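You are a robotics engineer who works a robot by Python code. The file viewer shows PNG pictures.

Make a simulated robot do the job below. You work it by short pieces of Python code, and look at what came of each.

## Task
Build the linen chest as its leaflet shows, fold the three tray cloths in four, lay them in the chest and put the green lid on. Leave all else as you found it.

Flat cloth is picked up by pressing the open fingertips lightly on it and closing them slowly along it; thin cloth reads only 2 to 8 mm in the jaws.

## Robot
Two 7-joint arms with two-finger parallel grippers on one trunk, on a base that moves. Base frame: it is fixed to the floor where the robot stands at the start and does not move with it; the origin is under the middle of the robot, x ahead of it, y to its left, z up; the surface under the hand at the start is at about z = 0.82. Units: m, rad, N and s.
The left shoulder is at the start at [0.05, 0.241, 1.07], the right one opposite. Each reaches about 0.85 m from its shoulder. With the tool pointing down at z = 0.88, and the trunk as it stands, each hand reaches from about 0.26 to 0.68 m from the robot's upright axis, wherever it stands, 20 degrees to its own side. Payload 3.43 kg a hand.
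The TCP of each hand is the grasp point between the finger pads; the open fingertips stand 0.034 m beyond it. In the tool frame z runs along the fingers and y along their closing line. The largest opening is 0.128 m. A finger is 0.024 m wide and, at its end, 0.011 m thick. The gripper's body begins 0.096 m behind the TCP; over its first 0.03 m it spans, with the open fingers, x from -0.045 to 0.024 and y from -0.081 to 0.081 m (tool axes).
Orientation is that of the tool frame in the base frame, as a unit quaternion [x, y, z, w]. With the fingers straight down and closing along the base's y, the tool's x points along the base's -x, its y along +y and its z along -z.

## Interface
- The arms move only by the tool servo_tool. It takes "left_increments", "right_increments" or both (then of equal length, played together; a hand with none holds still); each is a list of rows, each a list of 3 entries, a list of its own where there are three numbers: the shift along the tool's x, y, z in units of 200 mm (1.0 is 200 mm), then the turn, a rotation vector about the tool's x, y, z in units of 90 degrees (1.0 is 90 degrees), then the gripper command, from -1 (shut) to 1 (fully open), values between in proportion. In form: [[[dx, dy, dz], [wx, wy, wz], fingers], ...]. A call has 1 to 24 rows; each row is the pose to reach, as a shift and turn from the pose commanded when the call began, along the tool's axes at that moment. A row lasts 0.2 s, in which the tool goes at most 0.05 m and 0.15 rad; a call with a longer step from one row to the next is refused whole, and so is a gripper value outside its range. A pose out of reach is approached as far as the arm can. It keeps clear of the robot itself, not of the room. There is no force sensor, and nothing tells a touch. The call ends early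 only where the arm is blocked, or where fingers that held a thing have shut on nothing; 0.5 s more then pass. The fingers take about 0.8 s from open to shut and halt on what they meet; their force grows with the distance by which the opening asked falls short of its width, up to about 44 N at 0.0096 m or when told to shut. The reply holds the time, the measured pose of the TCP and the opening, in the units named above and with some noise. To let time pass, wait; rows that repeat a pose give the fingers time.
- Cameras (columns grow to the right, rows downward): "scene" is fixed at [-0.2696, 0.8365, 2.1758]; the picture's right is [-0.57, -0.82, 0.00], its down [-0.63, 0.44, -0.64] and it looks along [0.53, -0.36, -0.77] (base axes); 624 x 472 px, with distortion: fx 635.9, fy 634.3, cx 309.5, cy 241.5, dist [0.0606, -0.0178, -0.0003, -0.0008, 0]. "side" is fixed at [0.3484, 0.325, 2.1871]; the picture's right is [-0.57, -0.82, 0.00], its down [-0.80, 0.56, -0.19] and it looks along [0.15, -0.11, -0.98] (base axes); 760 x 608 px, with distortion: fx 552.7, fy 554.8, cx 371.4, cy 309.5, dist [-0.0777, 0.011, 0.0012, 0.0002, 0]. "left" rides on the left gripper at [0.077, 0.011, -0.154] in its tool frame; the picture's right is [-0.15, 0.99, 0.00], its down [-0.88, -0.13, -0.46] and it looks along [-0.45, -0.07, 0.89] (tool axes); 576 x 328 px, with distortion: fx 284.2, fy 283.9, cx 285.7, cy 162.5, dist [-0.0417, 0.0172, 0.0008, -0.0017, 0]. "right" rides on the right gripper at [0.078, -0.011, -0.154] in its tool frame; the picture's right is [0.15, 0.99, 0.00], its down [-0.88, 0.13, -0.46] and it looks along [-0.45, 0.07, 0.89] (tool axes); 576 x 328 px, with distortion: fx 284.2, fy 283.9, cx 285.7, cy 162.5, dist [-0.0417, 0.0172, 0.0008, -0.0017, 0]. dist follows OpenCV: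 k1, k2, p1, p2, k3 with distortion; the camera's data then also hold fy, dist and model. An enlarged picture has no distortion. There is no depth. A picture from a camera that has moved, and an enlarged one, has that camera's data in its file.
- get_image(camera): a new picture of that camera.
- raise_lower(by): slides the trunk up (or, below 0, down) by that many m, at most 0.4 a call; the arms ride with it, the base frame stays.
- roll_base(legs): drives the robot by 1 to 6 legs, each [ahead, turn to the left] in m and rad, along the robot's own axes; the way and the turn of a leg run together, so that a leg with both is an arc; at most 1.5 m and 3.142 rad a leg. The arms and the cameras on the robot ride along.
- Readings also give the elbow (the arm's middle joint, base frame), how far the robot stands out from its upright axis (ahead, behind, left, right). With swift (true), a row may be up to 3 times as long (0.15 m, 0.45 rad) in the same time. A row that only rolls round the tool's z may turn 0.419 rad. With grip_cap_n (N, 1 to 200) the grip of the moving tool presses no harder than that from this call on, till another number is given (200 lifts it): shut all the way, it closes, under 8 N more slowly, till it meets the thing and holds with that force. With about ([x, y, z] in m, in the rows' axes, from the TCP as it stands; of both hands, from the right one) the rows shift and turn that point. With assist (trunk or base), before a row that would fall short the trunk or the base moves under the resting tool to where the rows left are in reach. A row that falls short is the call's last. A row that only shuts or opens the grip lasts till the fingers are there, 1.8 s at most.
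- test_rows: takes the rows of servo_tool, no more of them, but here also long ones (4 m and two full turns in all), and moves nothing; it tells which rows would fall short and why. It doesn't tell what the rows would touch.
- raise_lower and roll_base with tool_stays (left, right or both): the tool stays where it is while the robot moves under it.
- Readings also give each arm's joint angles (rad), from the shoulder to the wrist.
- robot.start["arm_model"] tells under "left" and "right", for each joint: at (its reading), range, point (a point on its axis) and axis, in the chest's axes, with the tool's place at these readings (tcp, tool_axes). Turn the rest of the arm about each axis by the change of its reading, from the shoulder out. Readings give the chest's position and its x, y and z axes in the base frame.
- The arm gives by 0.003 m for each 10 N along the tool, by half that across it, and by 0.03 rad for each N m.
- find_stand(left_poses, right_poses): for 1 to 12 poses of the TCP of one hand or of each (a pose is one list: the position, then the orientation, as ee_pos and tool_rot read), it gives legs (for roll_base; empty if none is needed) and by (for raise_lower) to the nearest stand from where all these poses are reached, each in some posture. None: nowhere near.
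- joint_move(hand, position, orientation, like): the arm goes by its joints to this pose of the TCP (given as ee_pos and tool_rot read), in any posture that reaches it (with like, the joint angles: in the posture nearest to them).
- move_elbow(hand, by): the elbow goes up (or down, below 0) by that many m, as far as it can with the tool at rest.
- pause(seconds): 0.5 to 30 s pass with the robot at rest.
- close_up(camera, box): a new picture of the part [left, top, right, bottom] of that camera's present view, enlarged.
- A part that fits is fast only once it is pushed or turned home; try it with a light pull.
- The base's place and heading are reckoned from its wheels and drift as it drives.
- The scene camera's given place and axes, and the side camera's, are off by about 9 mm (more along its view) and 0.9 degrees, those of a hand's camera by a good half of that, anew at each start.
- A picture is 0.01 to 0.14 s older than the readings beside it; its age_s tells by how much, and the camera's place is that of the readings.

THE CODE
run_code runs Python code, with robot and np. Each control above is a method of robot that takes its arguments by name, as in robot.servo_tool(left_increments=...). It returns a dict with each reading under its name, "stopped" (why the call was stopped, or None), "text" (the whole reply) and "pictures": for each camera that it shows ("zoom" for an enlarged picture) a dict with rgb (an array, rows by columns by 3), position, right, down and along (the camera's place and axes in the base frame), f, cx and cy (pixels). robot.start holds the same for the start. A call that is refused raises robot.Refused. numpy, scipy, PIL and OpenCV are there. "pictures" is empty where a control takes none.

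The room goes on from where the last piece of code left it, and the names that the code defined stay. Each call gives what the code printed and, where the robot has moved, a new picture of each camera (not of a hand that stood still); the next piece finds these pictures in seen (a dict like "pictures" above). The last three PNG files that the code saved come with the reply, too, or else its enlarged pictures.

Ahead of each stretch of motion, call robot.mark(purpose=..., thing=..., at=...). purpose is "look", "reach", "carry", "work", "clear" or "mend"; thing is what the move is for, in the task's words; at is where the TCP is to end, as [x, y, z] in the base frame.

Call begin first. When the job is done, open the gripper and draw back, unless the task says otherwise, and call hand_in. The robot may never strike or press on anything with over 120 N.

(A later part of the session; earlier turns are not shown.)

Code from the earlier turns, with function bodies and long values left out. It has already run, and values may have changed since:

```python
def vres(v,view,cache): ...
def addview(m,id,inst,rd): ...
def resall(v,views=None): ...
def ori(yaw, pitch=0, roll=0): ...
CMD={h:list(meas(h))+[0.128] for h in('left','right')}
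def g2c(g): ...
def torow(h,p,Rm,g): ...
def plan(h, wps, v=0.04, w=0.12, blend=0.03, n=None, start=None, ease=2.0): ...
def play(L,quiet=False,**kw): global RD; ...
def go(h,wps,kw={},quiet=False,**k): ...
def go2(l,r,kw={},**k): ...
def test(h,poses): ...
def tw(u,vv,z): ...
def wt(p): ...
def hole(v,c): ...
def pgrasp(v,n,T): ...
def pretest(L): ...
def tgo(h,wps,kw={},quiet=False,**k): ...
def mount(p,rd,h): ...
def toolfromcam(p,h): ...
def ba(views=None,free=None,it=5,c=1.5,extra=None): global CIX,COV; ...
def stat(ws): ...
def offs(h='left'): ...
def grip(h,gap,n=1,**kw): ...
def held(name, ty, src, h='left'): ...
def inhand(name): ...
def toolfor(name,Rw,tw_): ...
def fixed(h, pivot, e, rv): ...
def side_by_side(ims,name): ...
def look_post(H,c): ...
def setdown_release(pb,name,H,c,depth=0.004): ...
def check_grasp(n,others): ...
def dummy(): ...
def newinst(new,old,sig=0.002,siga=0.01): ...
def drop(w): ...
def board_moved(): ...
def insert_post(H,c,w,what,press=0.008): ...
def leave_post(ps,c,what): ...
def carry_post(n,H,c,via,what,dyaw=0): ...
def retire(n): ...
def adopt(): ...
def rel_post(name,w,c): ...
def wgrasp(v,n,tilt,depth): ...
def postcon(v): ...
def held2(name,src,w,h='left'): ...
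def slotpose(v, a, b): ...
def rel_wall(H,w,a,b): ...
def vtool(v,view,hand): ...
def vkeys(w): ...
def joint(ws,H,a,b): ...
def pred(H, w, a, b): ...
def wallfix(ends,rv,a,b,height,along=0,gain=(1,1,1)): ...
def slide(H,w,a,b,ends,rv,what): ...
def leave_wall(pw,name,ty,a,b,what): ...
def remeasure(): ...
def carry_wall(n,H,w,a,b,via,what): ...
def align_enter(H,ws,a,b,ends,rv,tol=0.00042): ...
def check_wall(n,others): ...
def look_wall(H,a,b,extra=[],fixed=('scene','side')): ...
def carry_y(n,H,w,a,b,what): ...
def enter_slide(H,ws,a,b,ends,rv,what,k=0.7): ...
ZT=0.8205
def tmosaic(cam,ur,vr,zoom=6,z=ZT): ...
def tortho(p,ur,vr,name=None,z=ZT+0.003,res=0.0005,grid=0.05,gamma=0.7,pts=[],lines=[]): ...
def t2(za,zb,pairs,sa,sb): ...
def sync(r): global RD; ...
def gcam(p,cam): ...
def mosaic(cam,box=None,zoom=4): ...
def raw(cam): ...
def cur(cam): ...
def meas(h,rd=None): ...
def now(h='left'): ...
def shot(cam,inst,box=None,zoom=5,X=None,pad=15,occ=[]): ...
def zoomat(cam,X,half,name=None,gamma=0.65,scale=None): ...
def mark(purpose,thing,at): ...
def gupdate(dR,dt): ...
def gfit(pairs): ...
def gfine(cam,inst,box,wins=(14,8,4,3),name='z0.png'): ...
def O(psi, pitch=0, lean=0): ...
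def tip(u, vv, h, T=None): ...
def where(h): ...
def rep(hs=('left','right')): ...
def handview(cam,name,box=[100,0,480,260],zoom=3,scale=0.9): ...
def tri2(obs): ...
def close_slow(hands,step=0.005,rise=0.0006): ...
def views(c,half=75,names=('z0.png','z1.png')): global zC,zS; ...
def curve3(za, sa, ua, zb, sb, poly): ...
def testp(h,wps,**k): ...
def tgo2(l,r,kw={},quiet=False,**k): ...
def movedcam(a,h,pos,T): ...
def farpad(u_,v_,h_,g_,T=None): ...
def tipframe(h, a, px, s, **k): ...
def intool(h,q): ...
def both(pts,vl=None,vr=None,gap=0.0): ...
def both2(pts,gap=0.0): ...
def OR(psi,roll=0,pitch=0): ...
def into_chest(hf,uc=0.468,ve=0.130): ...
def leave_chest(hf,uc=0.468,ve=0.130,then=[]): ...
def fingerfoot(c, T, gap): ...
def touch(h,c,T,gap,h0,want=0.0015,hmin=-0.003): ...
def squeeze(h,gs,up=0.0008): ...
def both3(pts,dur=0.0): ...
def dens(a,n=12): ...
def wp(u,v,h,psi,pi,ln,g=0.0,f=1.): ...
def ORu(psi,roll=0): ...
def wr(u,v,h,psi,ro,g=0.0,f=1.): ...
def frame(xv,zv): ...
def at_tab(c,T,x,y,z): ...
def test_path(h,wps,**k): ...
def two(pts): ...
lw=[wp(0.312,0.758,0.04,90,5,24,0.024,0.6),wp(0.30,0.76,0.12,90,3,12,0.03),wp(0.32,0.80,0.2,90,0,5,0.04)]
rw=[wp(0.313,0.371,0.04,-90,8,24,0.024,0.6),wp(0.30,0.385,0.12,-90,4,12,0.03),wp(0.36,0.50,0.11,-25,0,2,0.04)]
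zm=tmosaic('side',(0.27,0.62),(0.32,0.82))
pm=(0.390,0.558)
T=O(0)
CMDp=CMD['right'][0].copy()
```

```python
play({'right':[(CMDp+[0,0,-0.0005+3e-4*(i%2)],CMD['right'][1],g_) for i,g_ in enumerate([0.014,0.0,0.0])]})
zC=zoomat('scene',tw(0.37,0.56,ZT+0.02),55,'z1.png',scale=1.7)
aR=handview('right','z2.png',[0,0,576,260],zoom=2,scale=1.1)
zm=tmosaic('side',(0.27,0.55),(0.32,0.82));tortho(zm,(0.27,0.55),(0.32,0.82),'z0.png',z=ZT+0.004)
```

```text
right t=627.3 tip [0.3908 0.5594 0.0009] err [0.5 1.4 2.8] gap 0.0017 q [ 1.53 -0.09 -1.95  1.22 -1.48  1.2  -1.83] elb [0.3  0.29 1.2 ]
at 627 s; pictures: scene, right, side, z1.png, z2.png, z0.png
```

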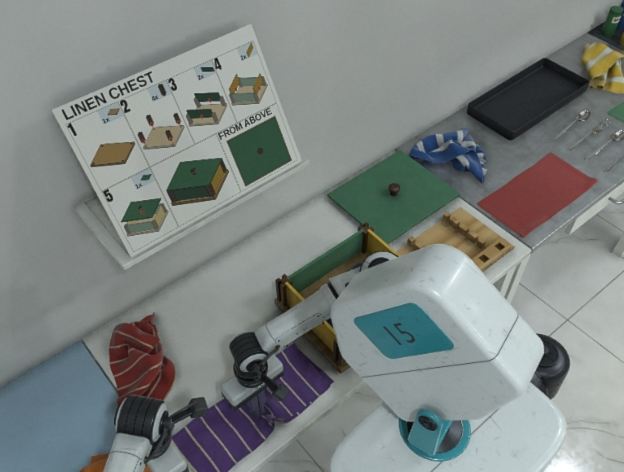

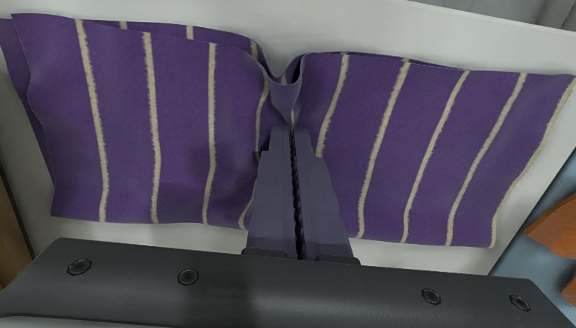

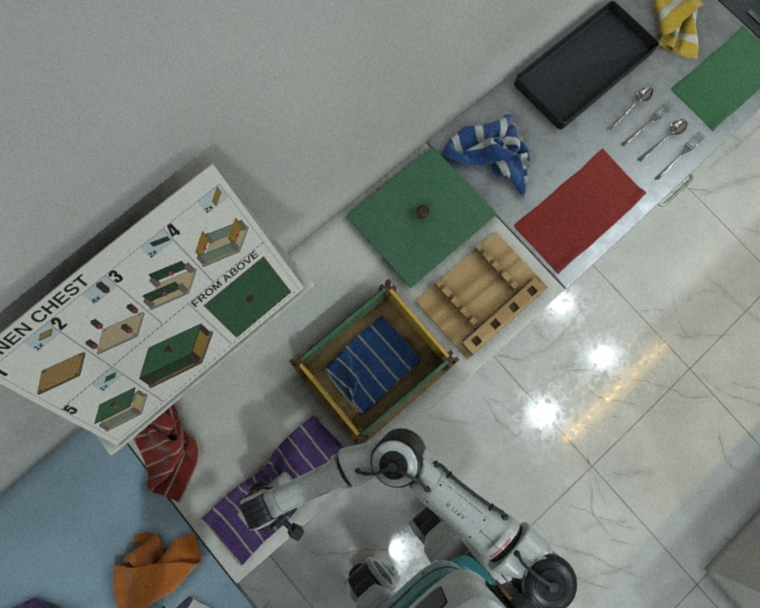

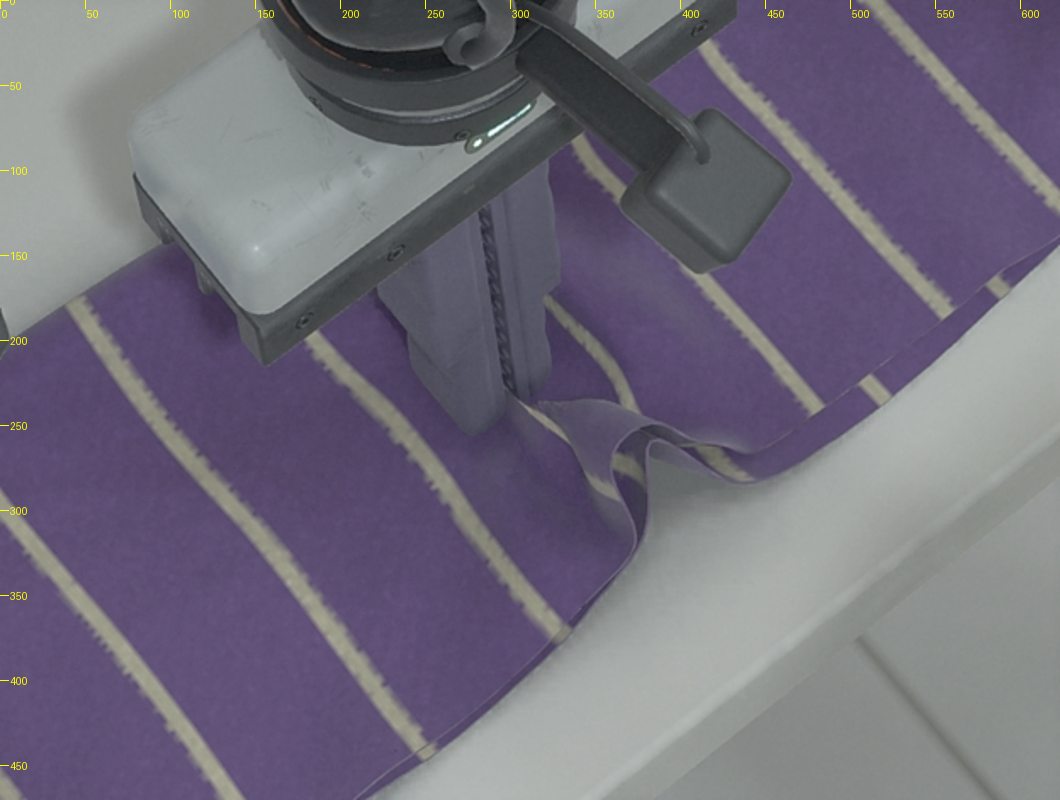

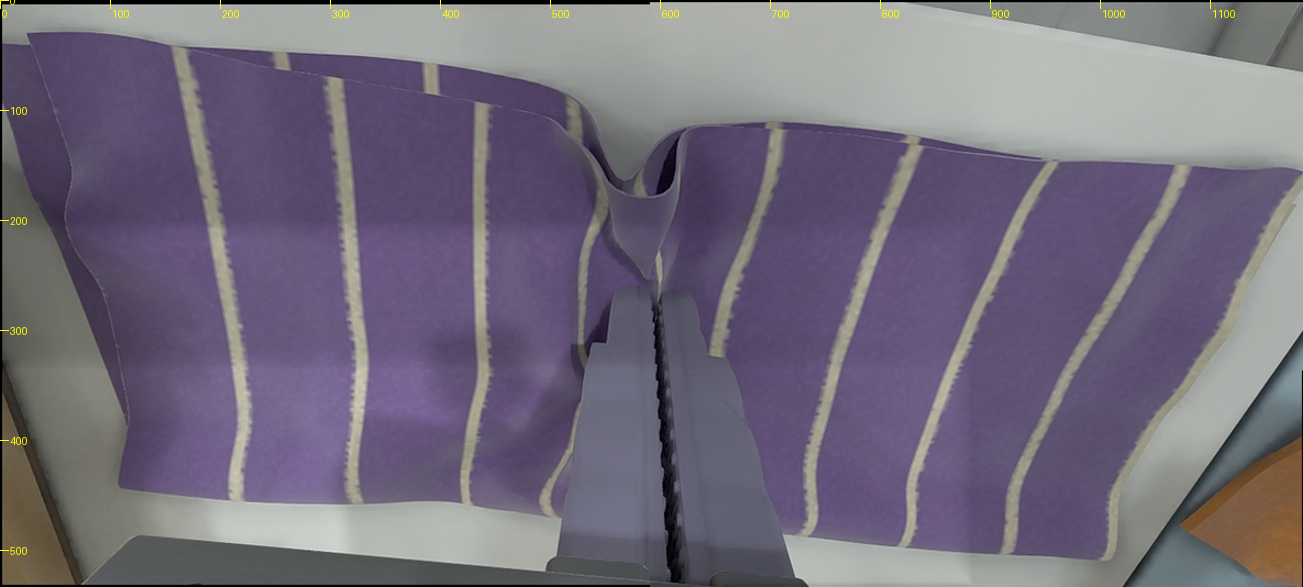

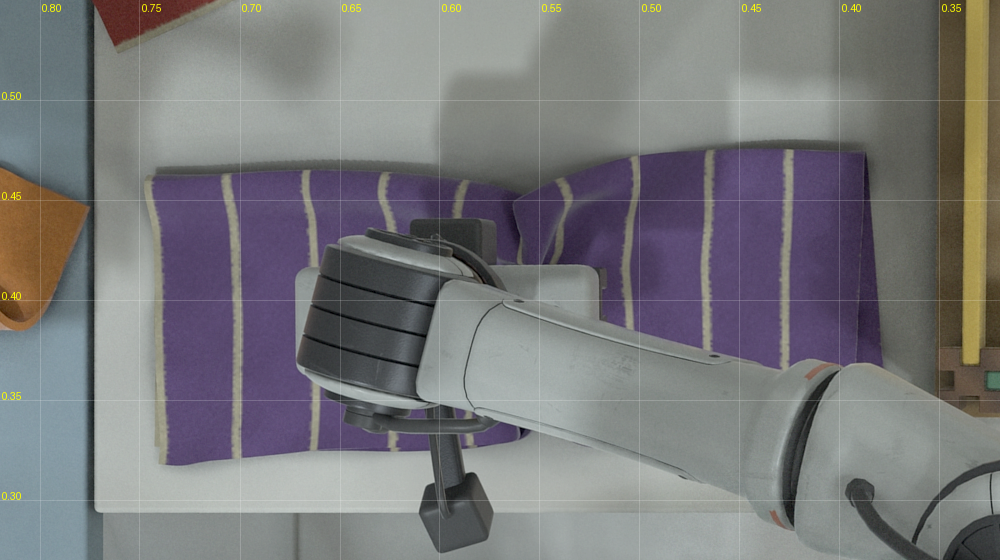

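```python
mark('mend','tray cloth',CMD['right'][0])
play({'right':[(CMDp+[0,0,-0.0003+3e-4*(i%2)],CMD['right'][1],g_) for i,g_ in enumerate([0.012,0.018,0.024,0.030,0.036,0.042,0.048,0.048])]})
zC=zoomat('scene',tw(0.37,0.56,ZT+0.02),55,'z1.png',scale=1.7)
aR=handview('right','z2.png',[0,0,576,260],zoom=2,scale=1.1)
zm=tmosaic('side',(0.27,0.55),(0.32,0.82));tortho(zm,(0.27,0.55),(0.32,0.82),'z0.png',z=ZT+0.004)
```

```text
right t=635.3 tip [0.3909 0.5589 0.0009] err [0.6 0.9 2.3] gap 0.0479 q [ 1.53 -0.09 -1.95  1.22 -1.48  1.21 -1.83] elb [0.3  0.29 1.2 ]
at 635 s; pictures: scene, right, side, z1.png, z2.png, z0.png
```

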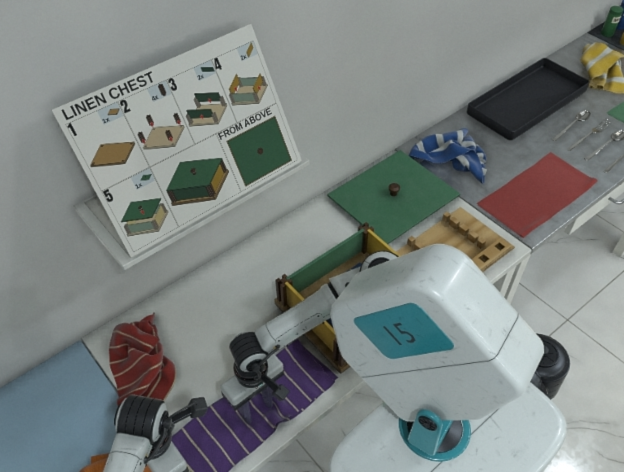

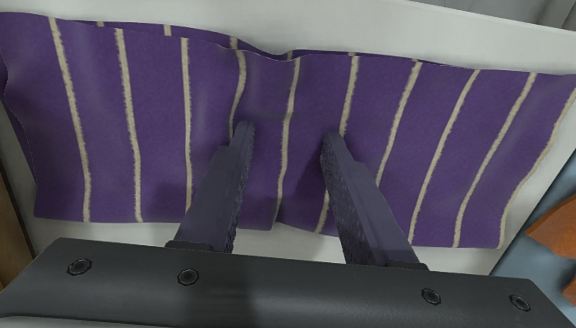

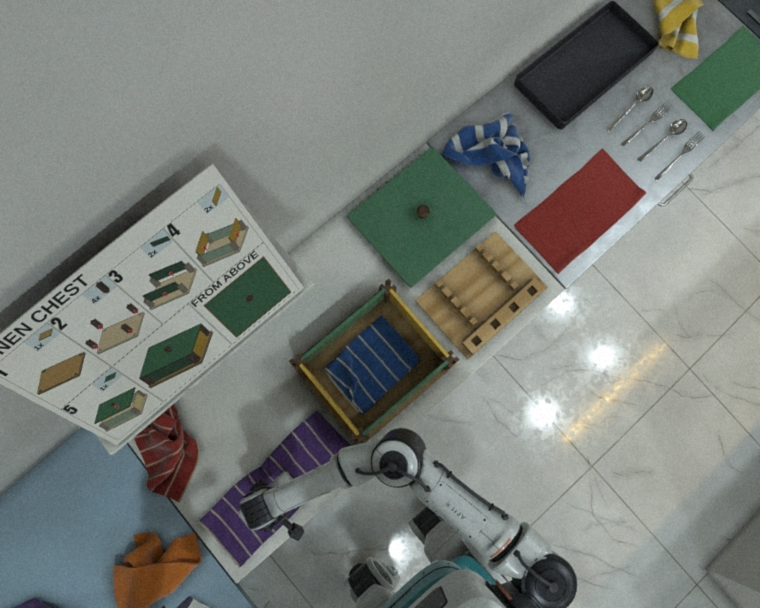

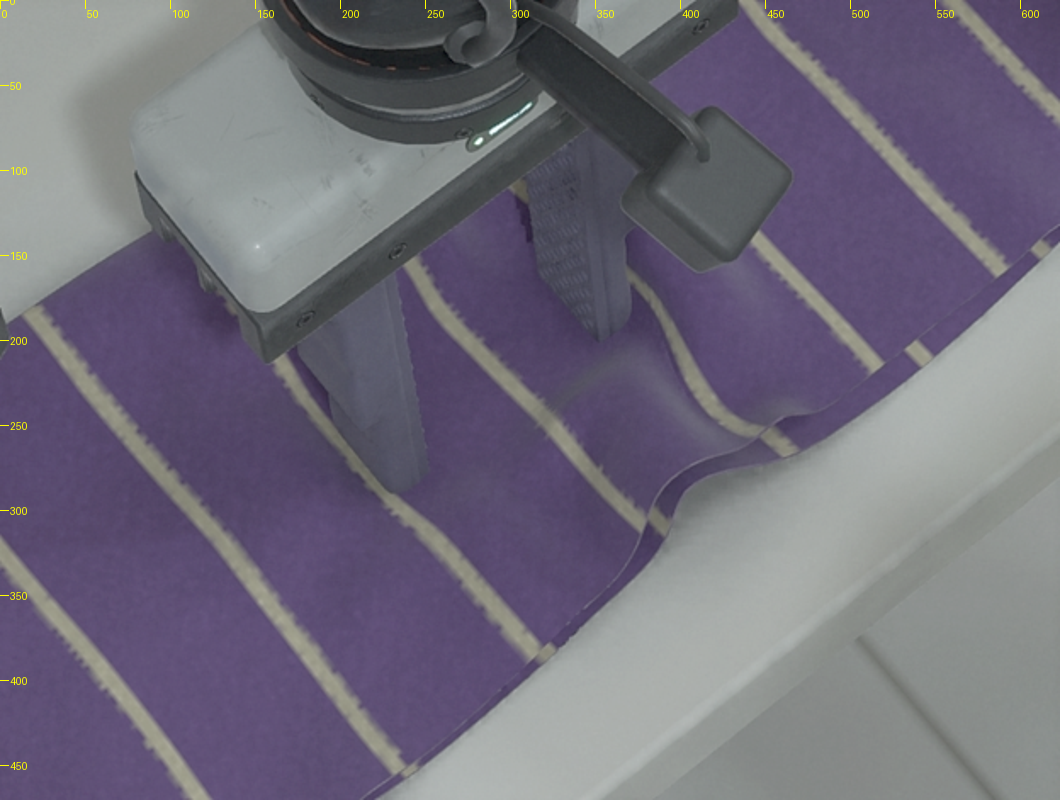

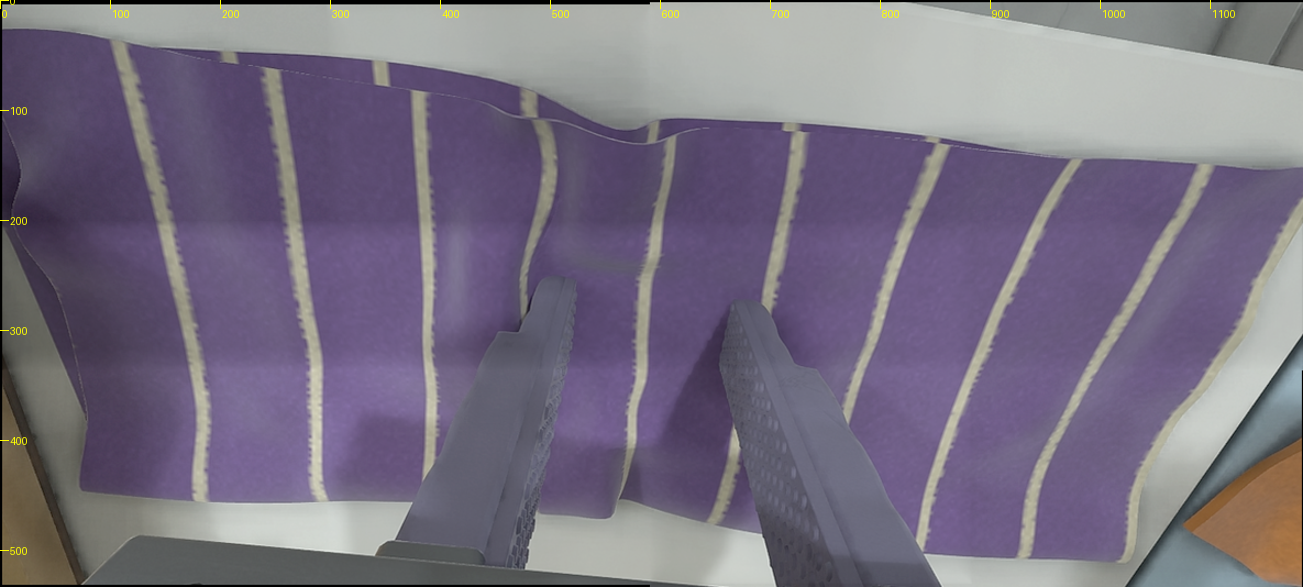

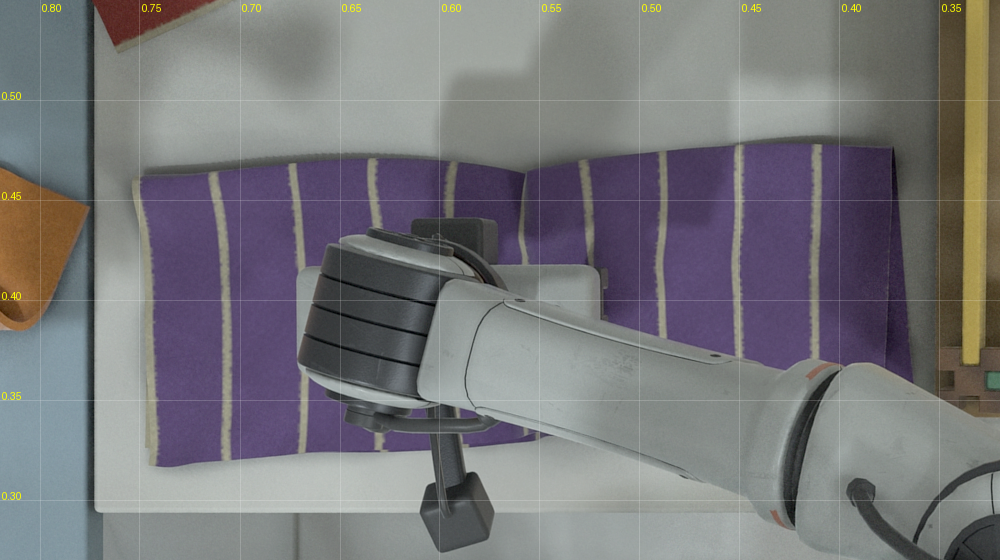

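```python
mark('work','tray cloth',CMD['right'][0])
gs=[0.044,0.040,0.036,0.032,0.028,0.024,0.020,0.016,0.012,0.008,0.008]
play({'right':[(CMDp+[0,0,-0.0003+3e-4*(i%2)],CMD['right'][1],g_) for i,g_ in enumerate(gs)]})
zC=zoomat('scene',tw(0.37,0.56,ZT+0.02),55,'z1.png',scale=1.7)
aR=handview('right','z2.png',[0,0,576,260],zoom=2,scale=1.1)
zm=tmosaic('side',(0.27,0.55),(0.32,0.82));tortho(zm,(0.27,0.55),(0.32,0.82),'z0.png',z=ZT+0.004)
```

```text
right t=649.6 tip [0.3912 0.559  0.0017] err [1.1 0.8 3.4] gap 0.0075 q [ 1.53 -0.09 -1.94  1.22 -1.48  1.21 -1.84] elb [0.3  0.29 1.2 ]
at 650 s; pictures: scene, right, side, z1.png, z2.png, z0.png
```

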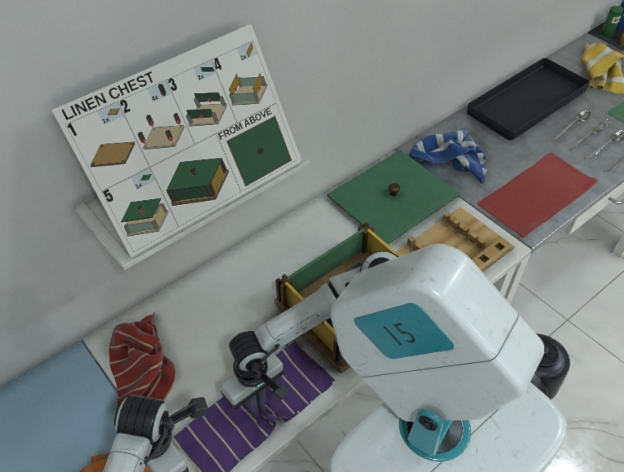

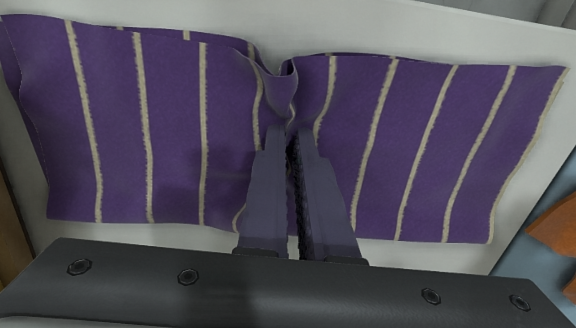

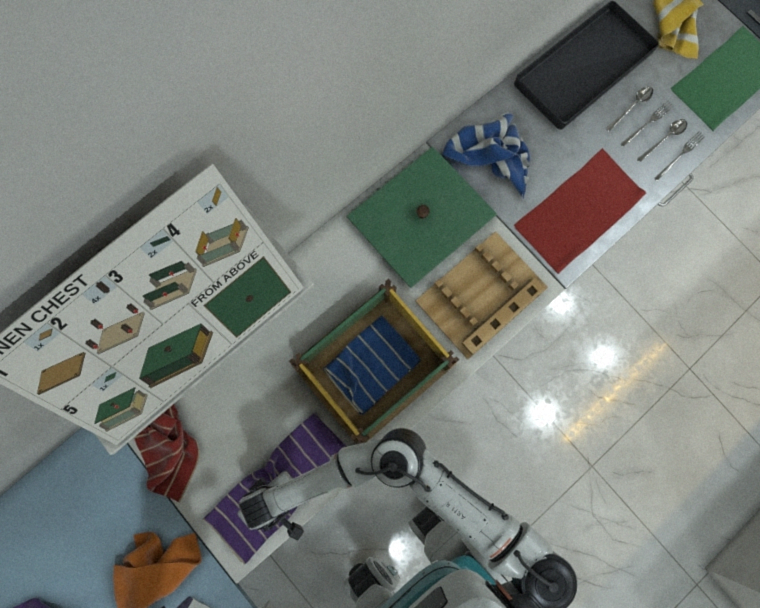

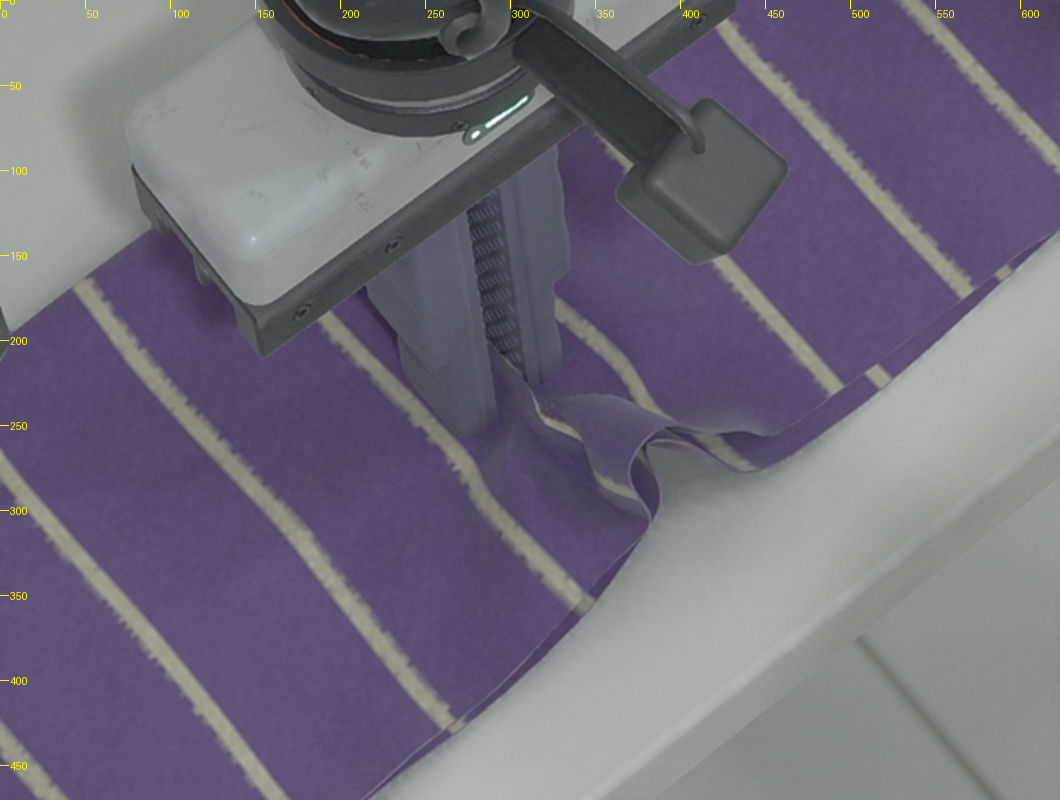

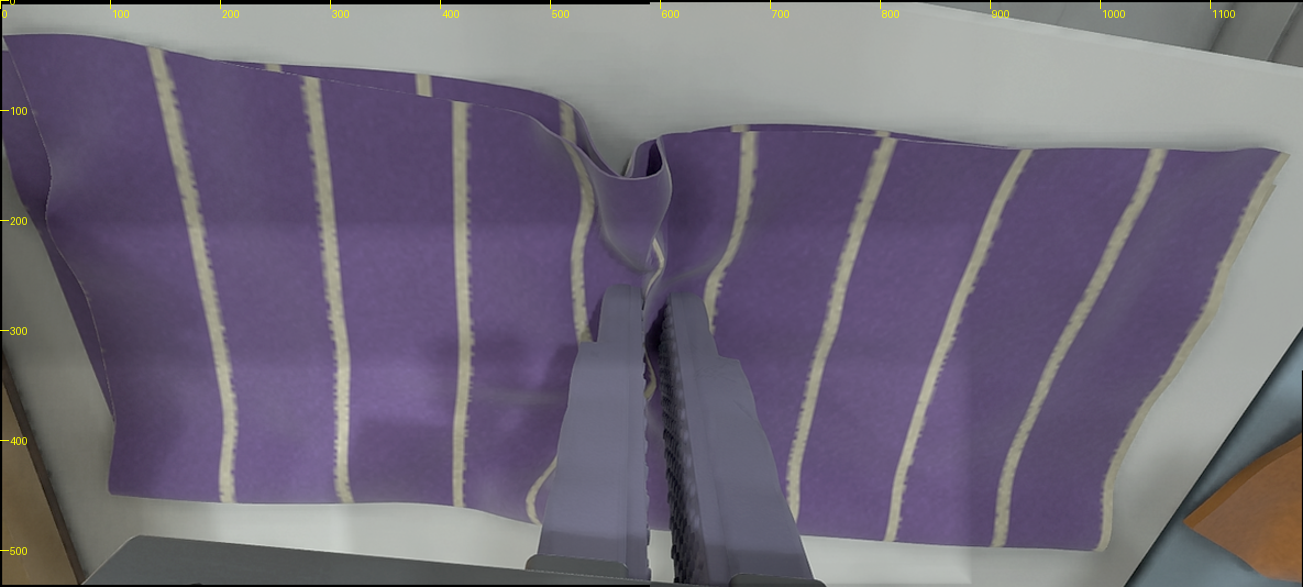

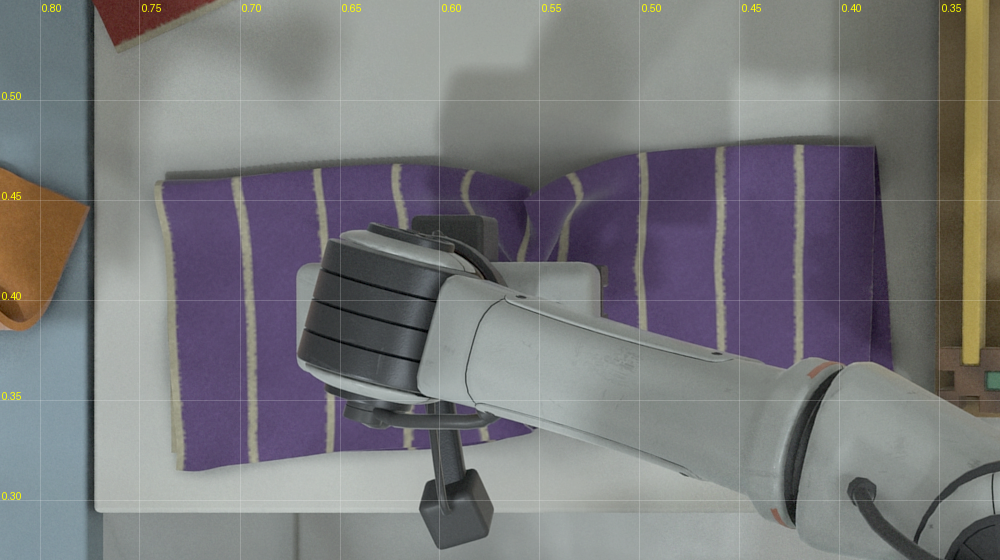

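```python
T=CMD['right'][1]
play({'right':[(CMDp+[0,0,0.0012],T,0.0042),(CMDp+[0,0,0.002],T,0.0042),(CMDp+[0,0,0.002],T,0.0042)]})
aR0=handview('right','z0.png',[220,40,370,200],zoom=5,scale=1.1)
tgo('right',[(tip(0.390,0.558,0.035,T),T,0.0042)],v=0.012)
zC=zoomat('scene',tw(0.37,0.56,ZT+0.03),55,'z1.png',scale=1.7)
aR=handview('right','z2.png',[0,0,576,260],zoom=2,scale=1.1)
```

```text
right t=650.3 tip [0.3914 0.5587 0.0023] err [1.2 0.5 1.7] gap 0.007 q [ 1.54 -0.09 -1.94  1.22 -1.48  1.21 -1.84] elb [0.3  0.29 1.2 ]
right t=651.7 tip [0.3907 0.5581 0.0346] err [ 0.5  0.1 -0.4] gap 0.0044 q [ 1.61 -0.08 -1.92  1.26 -1.43  1.24 -1.83] elb [0.3  0.29 1.22]
at 652 s; pictures: scene, right, side, z0.png, z1.png, z2.png
```

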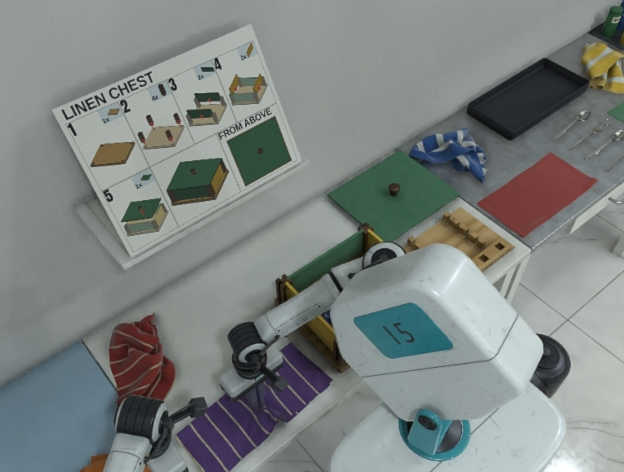

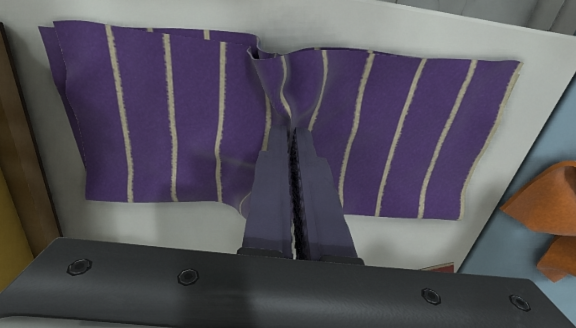

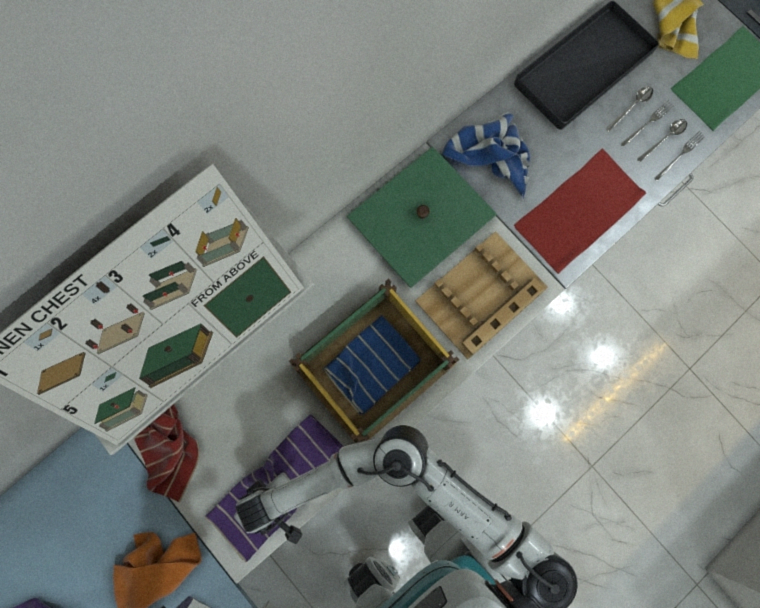

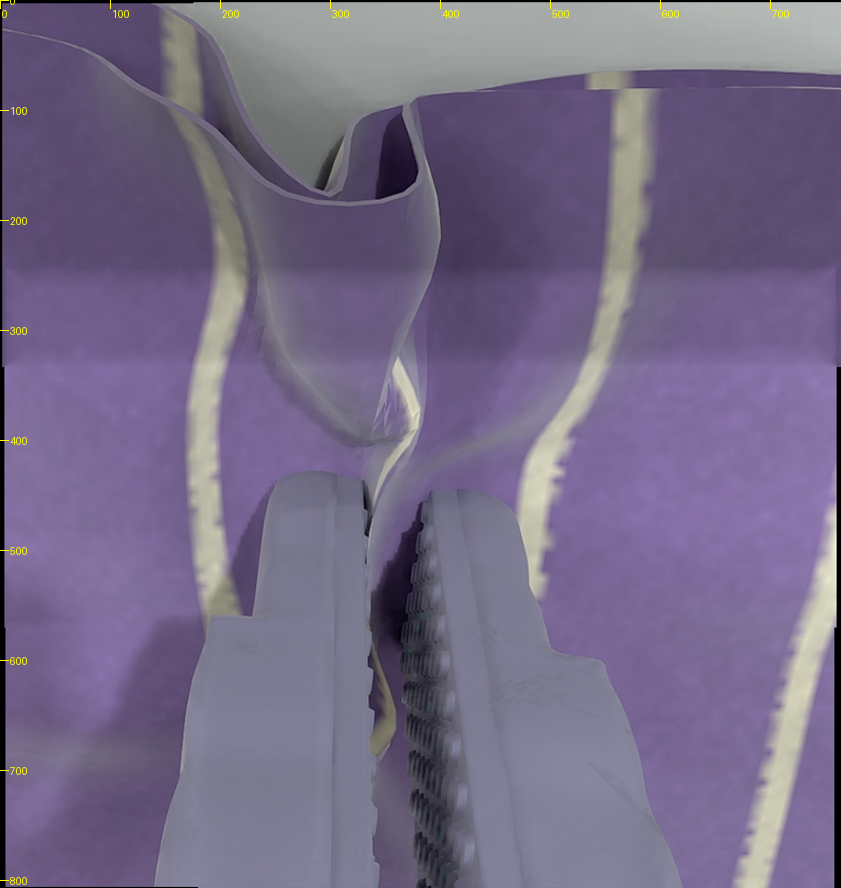

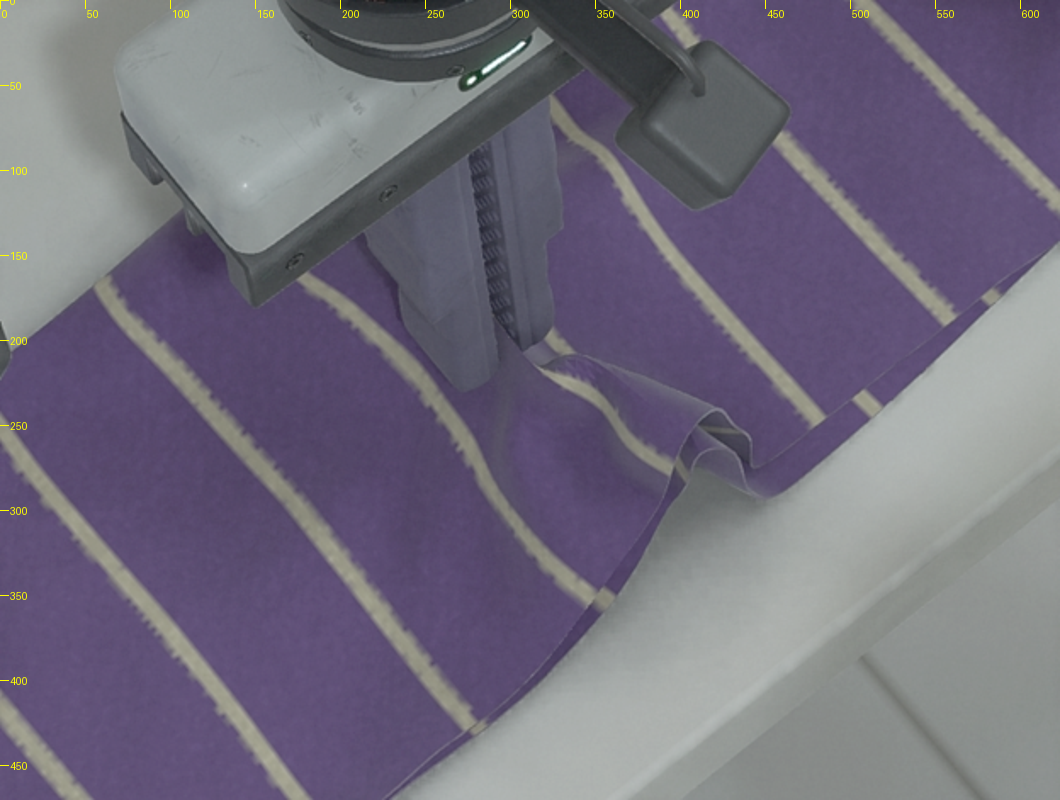

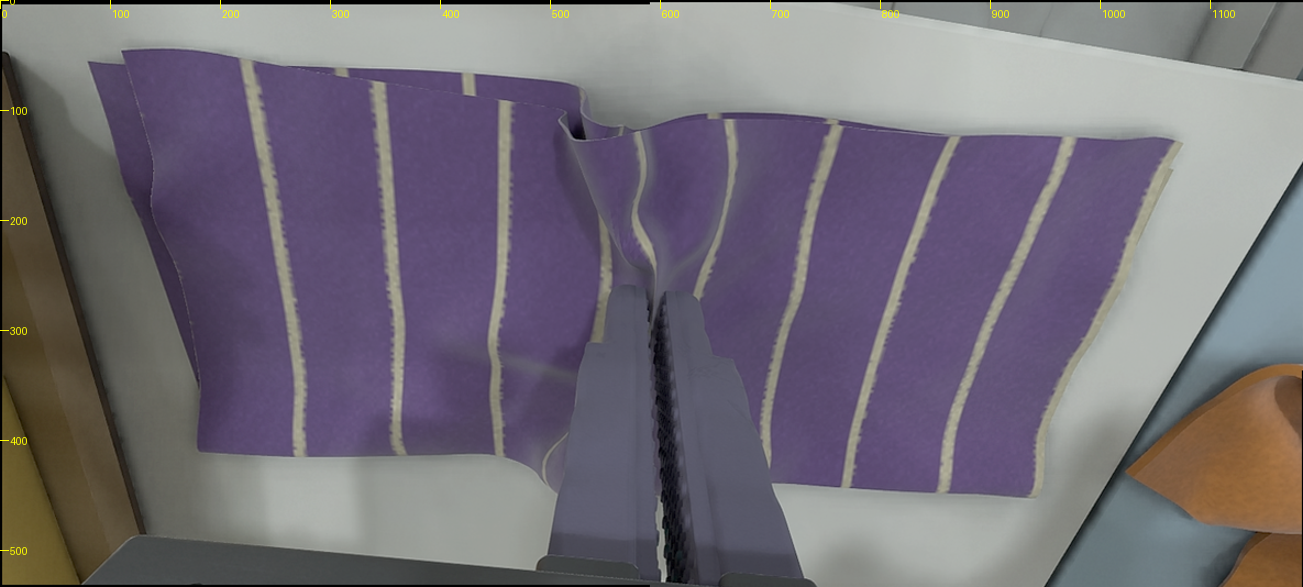

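```python
import inspect
rep()
```

```text
left t=651.7 tip [0.3195 0.7992 0.1996] err [-0.6 -0.7 -0.4] gap 0.0406 q [ 2.05  1.26 -1.84  2.15 -1.42  1.59 -0.7 ] elb [0.09 1.02 1.26]
right t=651.7 tip [0.3907 0.5581 0.0346] err [ 0.5  0.1 -0.4] gap 0.0044 q [ 1.61 -0.08 -1.92  1.26 -1.43  1.24 -1.83] elb [0.3  0.29 1.22]
at 652 s; pictures: none, as the robot has not moved
```

```python
views((0.39,0.558,ZT+0.03),70)
a=handview('right','z2.png',box=[100,0,480,328],zoom=3,scale=0.8)
```

```text
at 652 s; pictures: z0.png, z1.png, z2.png
```

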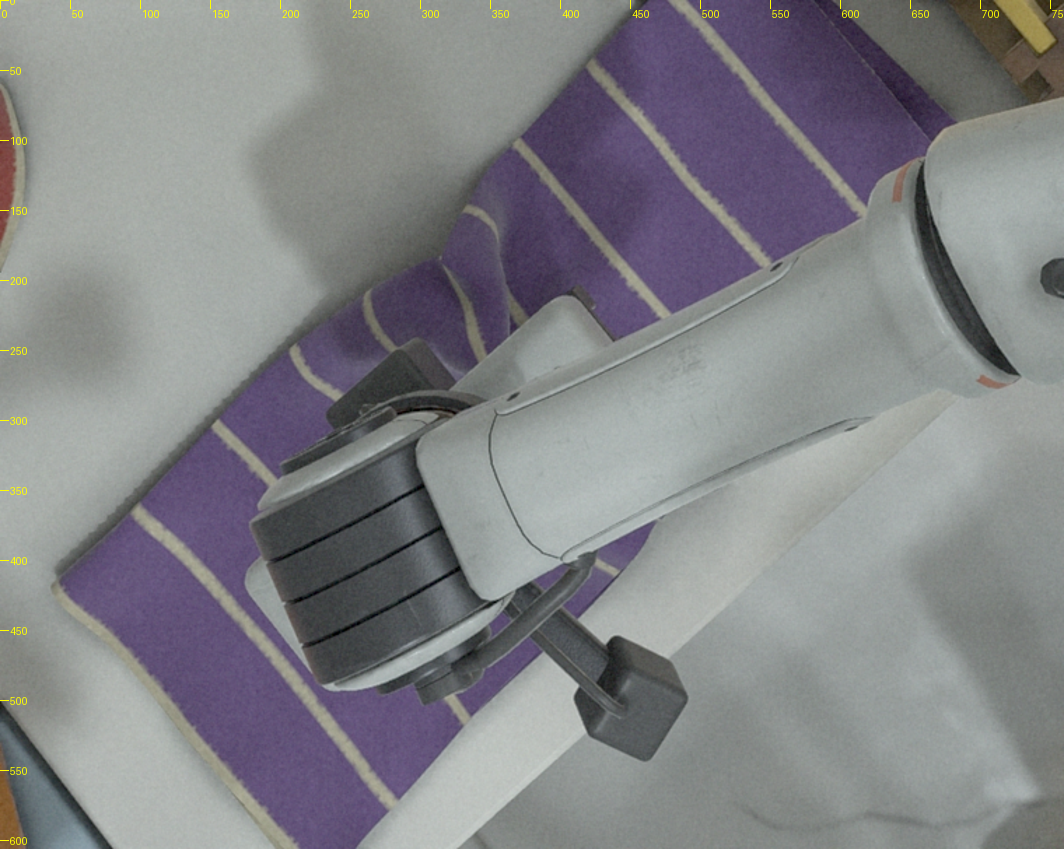

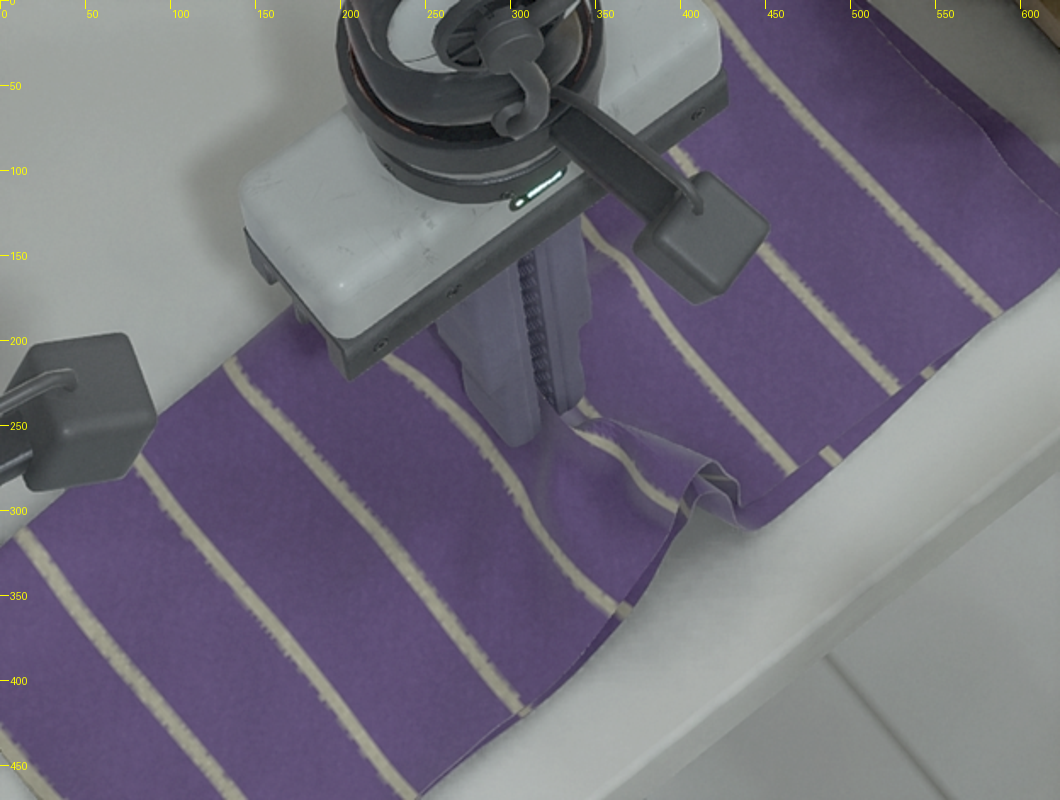

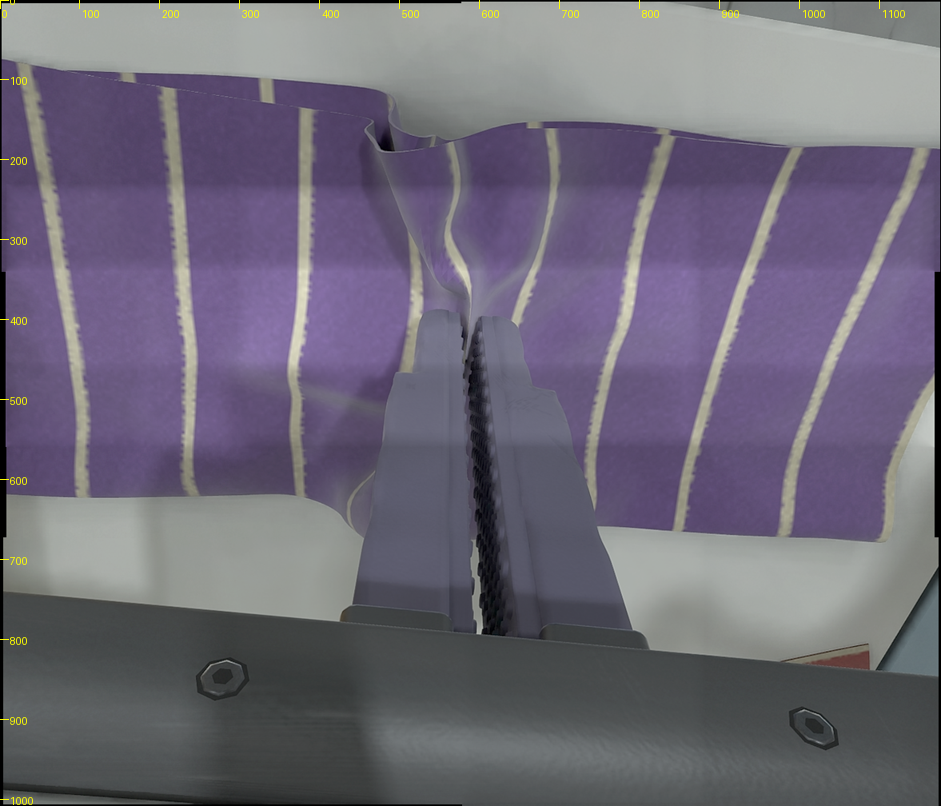

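```python
W=[wp(0.392,0.557,0.095,0,0,0,g=0.0042)]
mark('work','tray cloth',W[-1][0])
tgo('right',W,v=0.018)
views((0.39,0.558,ZT+0.06),80)
a=handview('right','z2.png',box=[100,0,480,328],zoom=3,scale=0.8)
```

```text
right t=652.9 tip [0.3917 0.5573 0.0945] err [-0.4  0.2 -0.5] gap 0.0044 q [ 1.7  -0.05 -1.85  1.3  -1.36  1.34 -1.83] elb [0.3  0.28 1.25]
at 653 s; pictures: scene, right, side, z0.png, z1.png, z2.png
```

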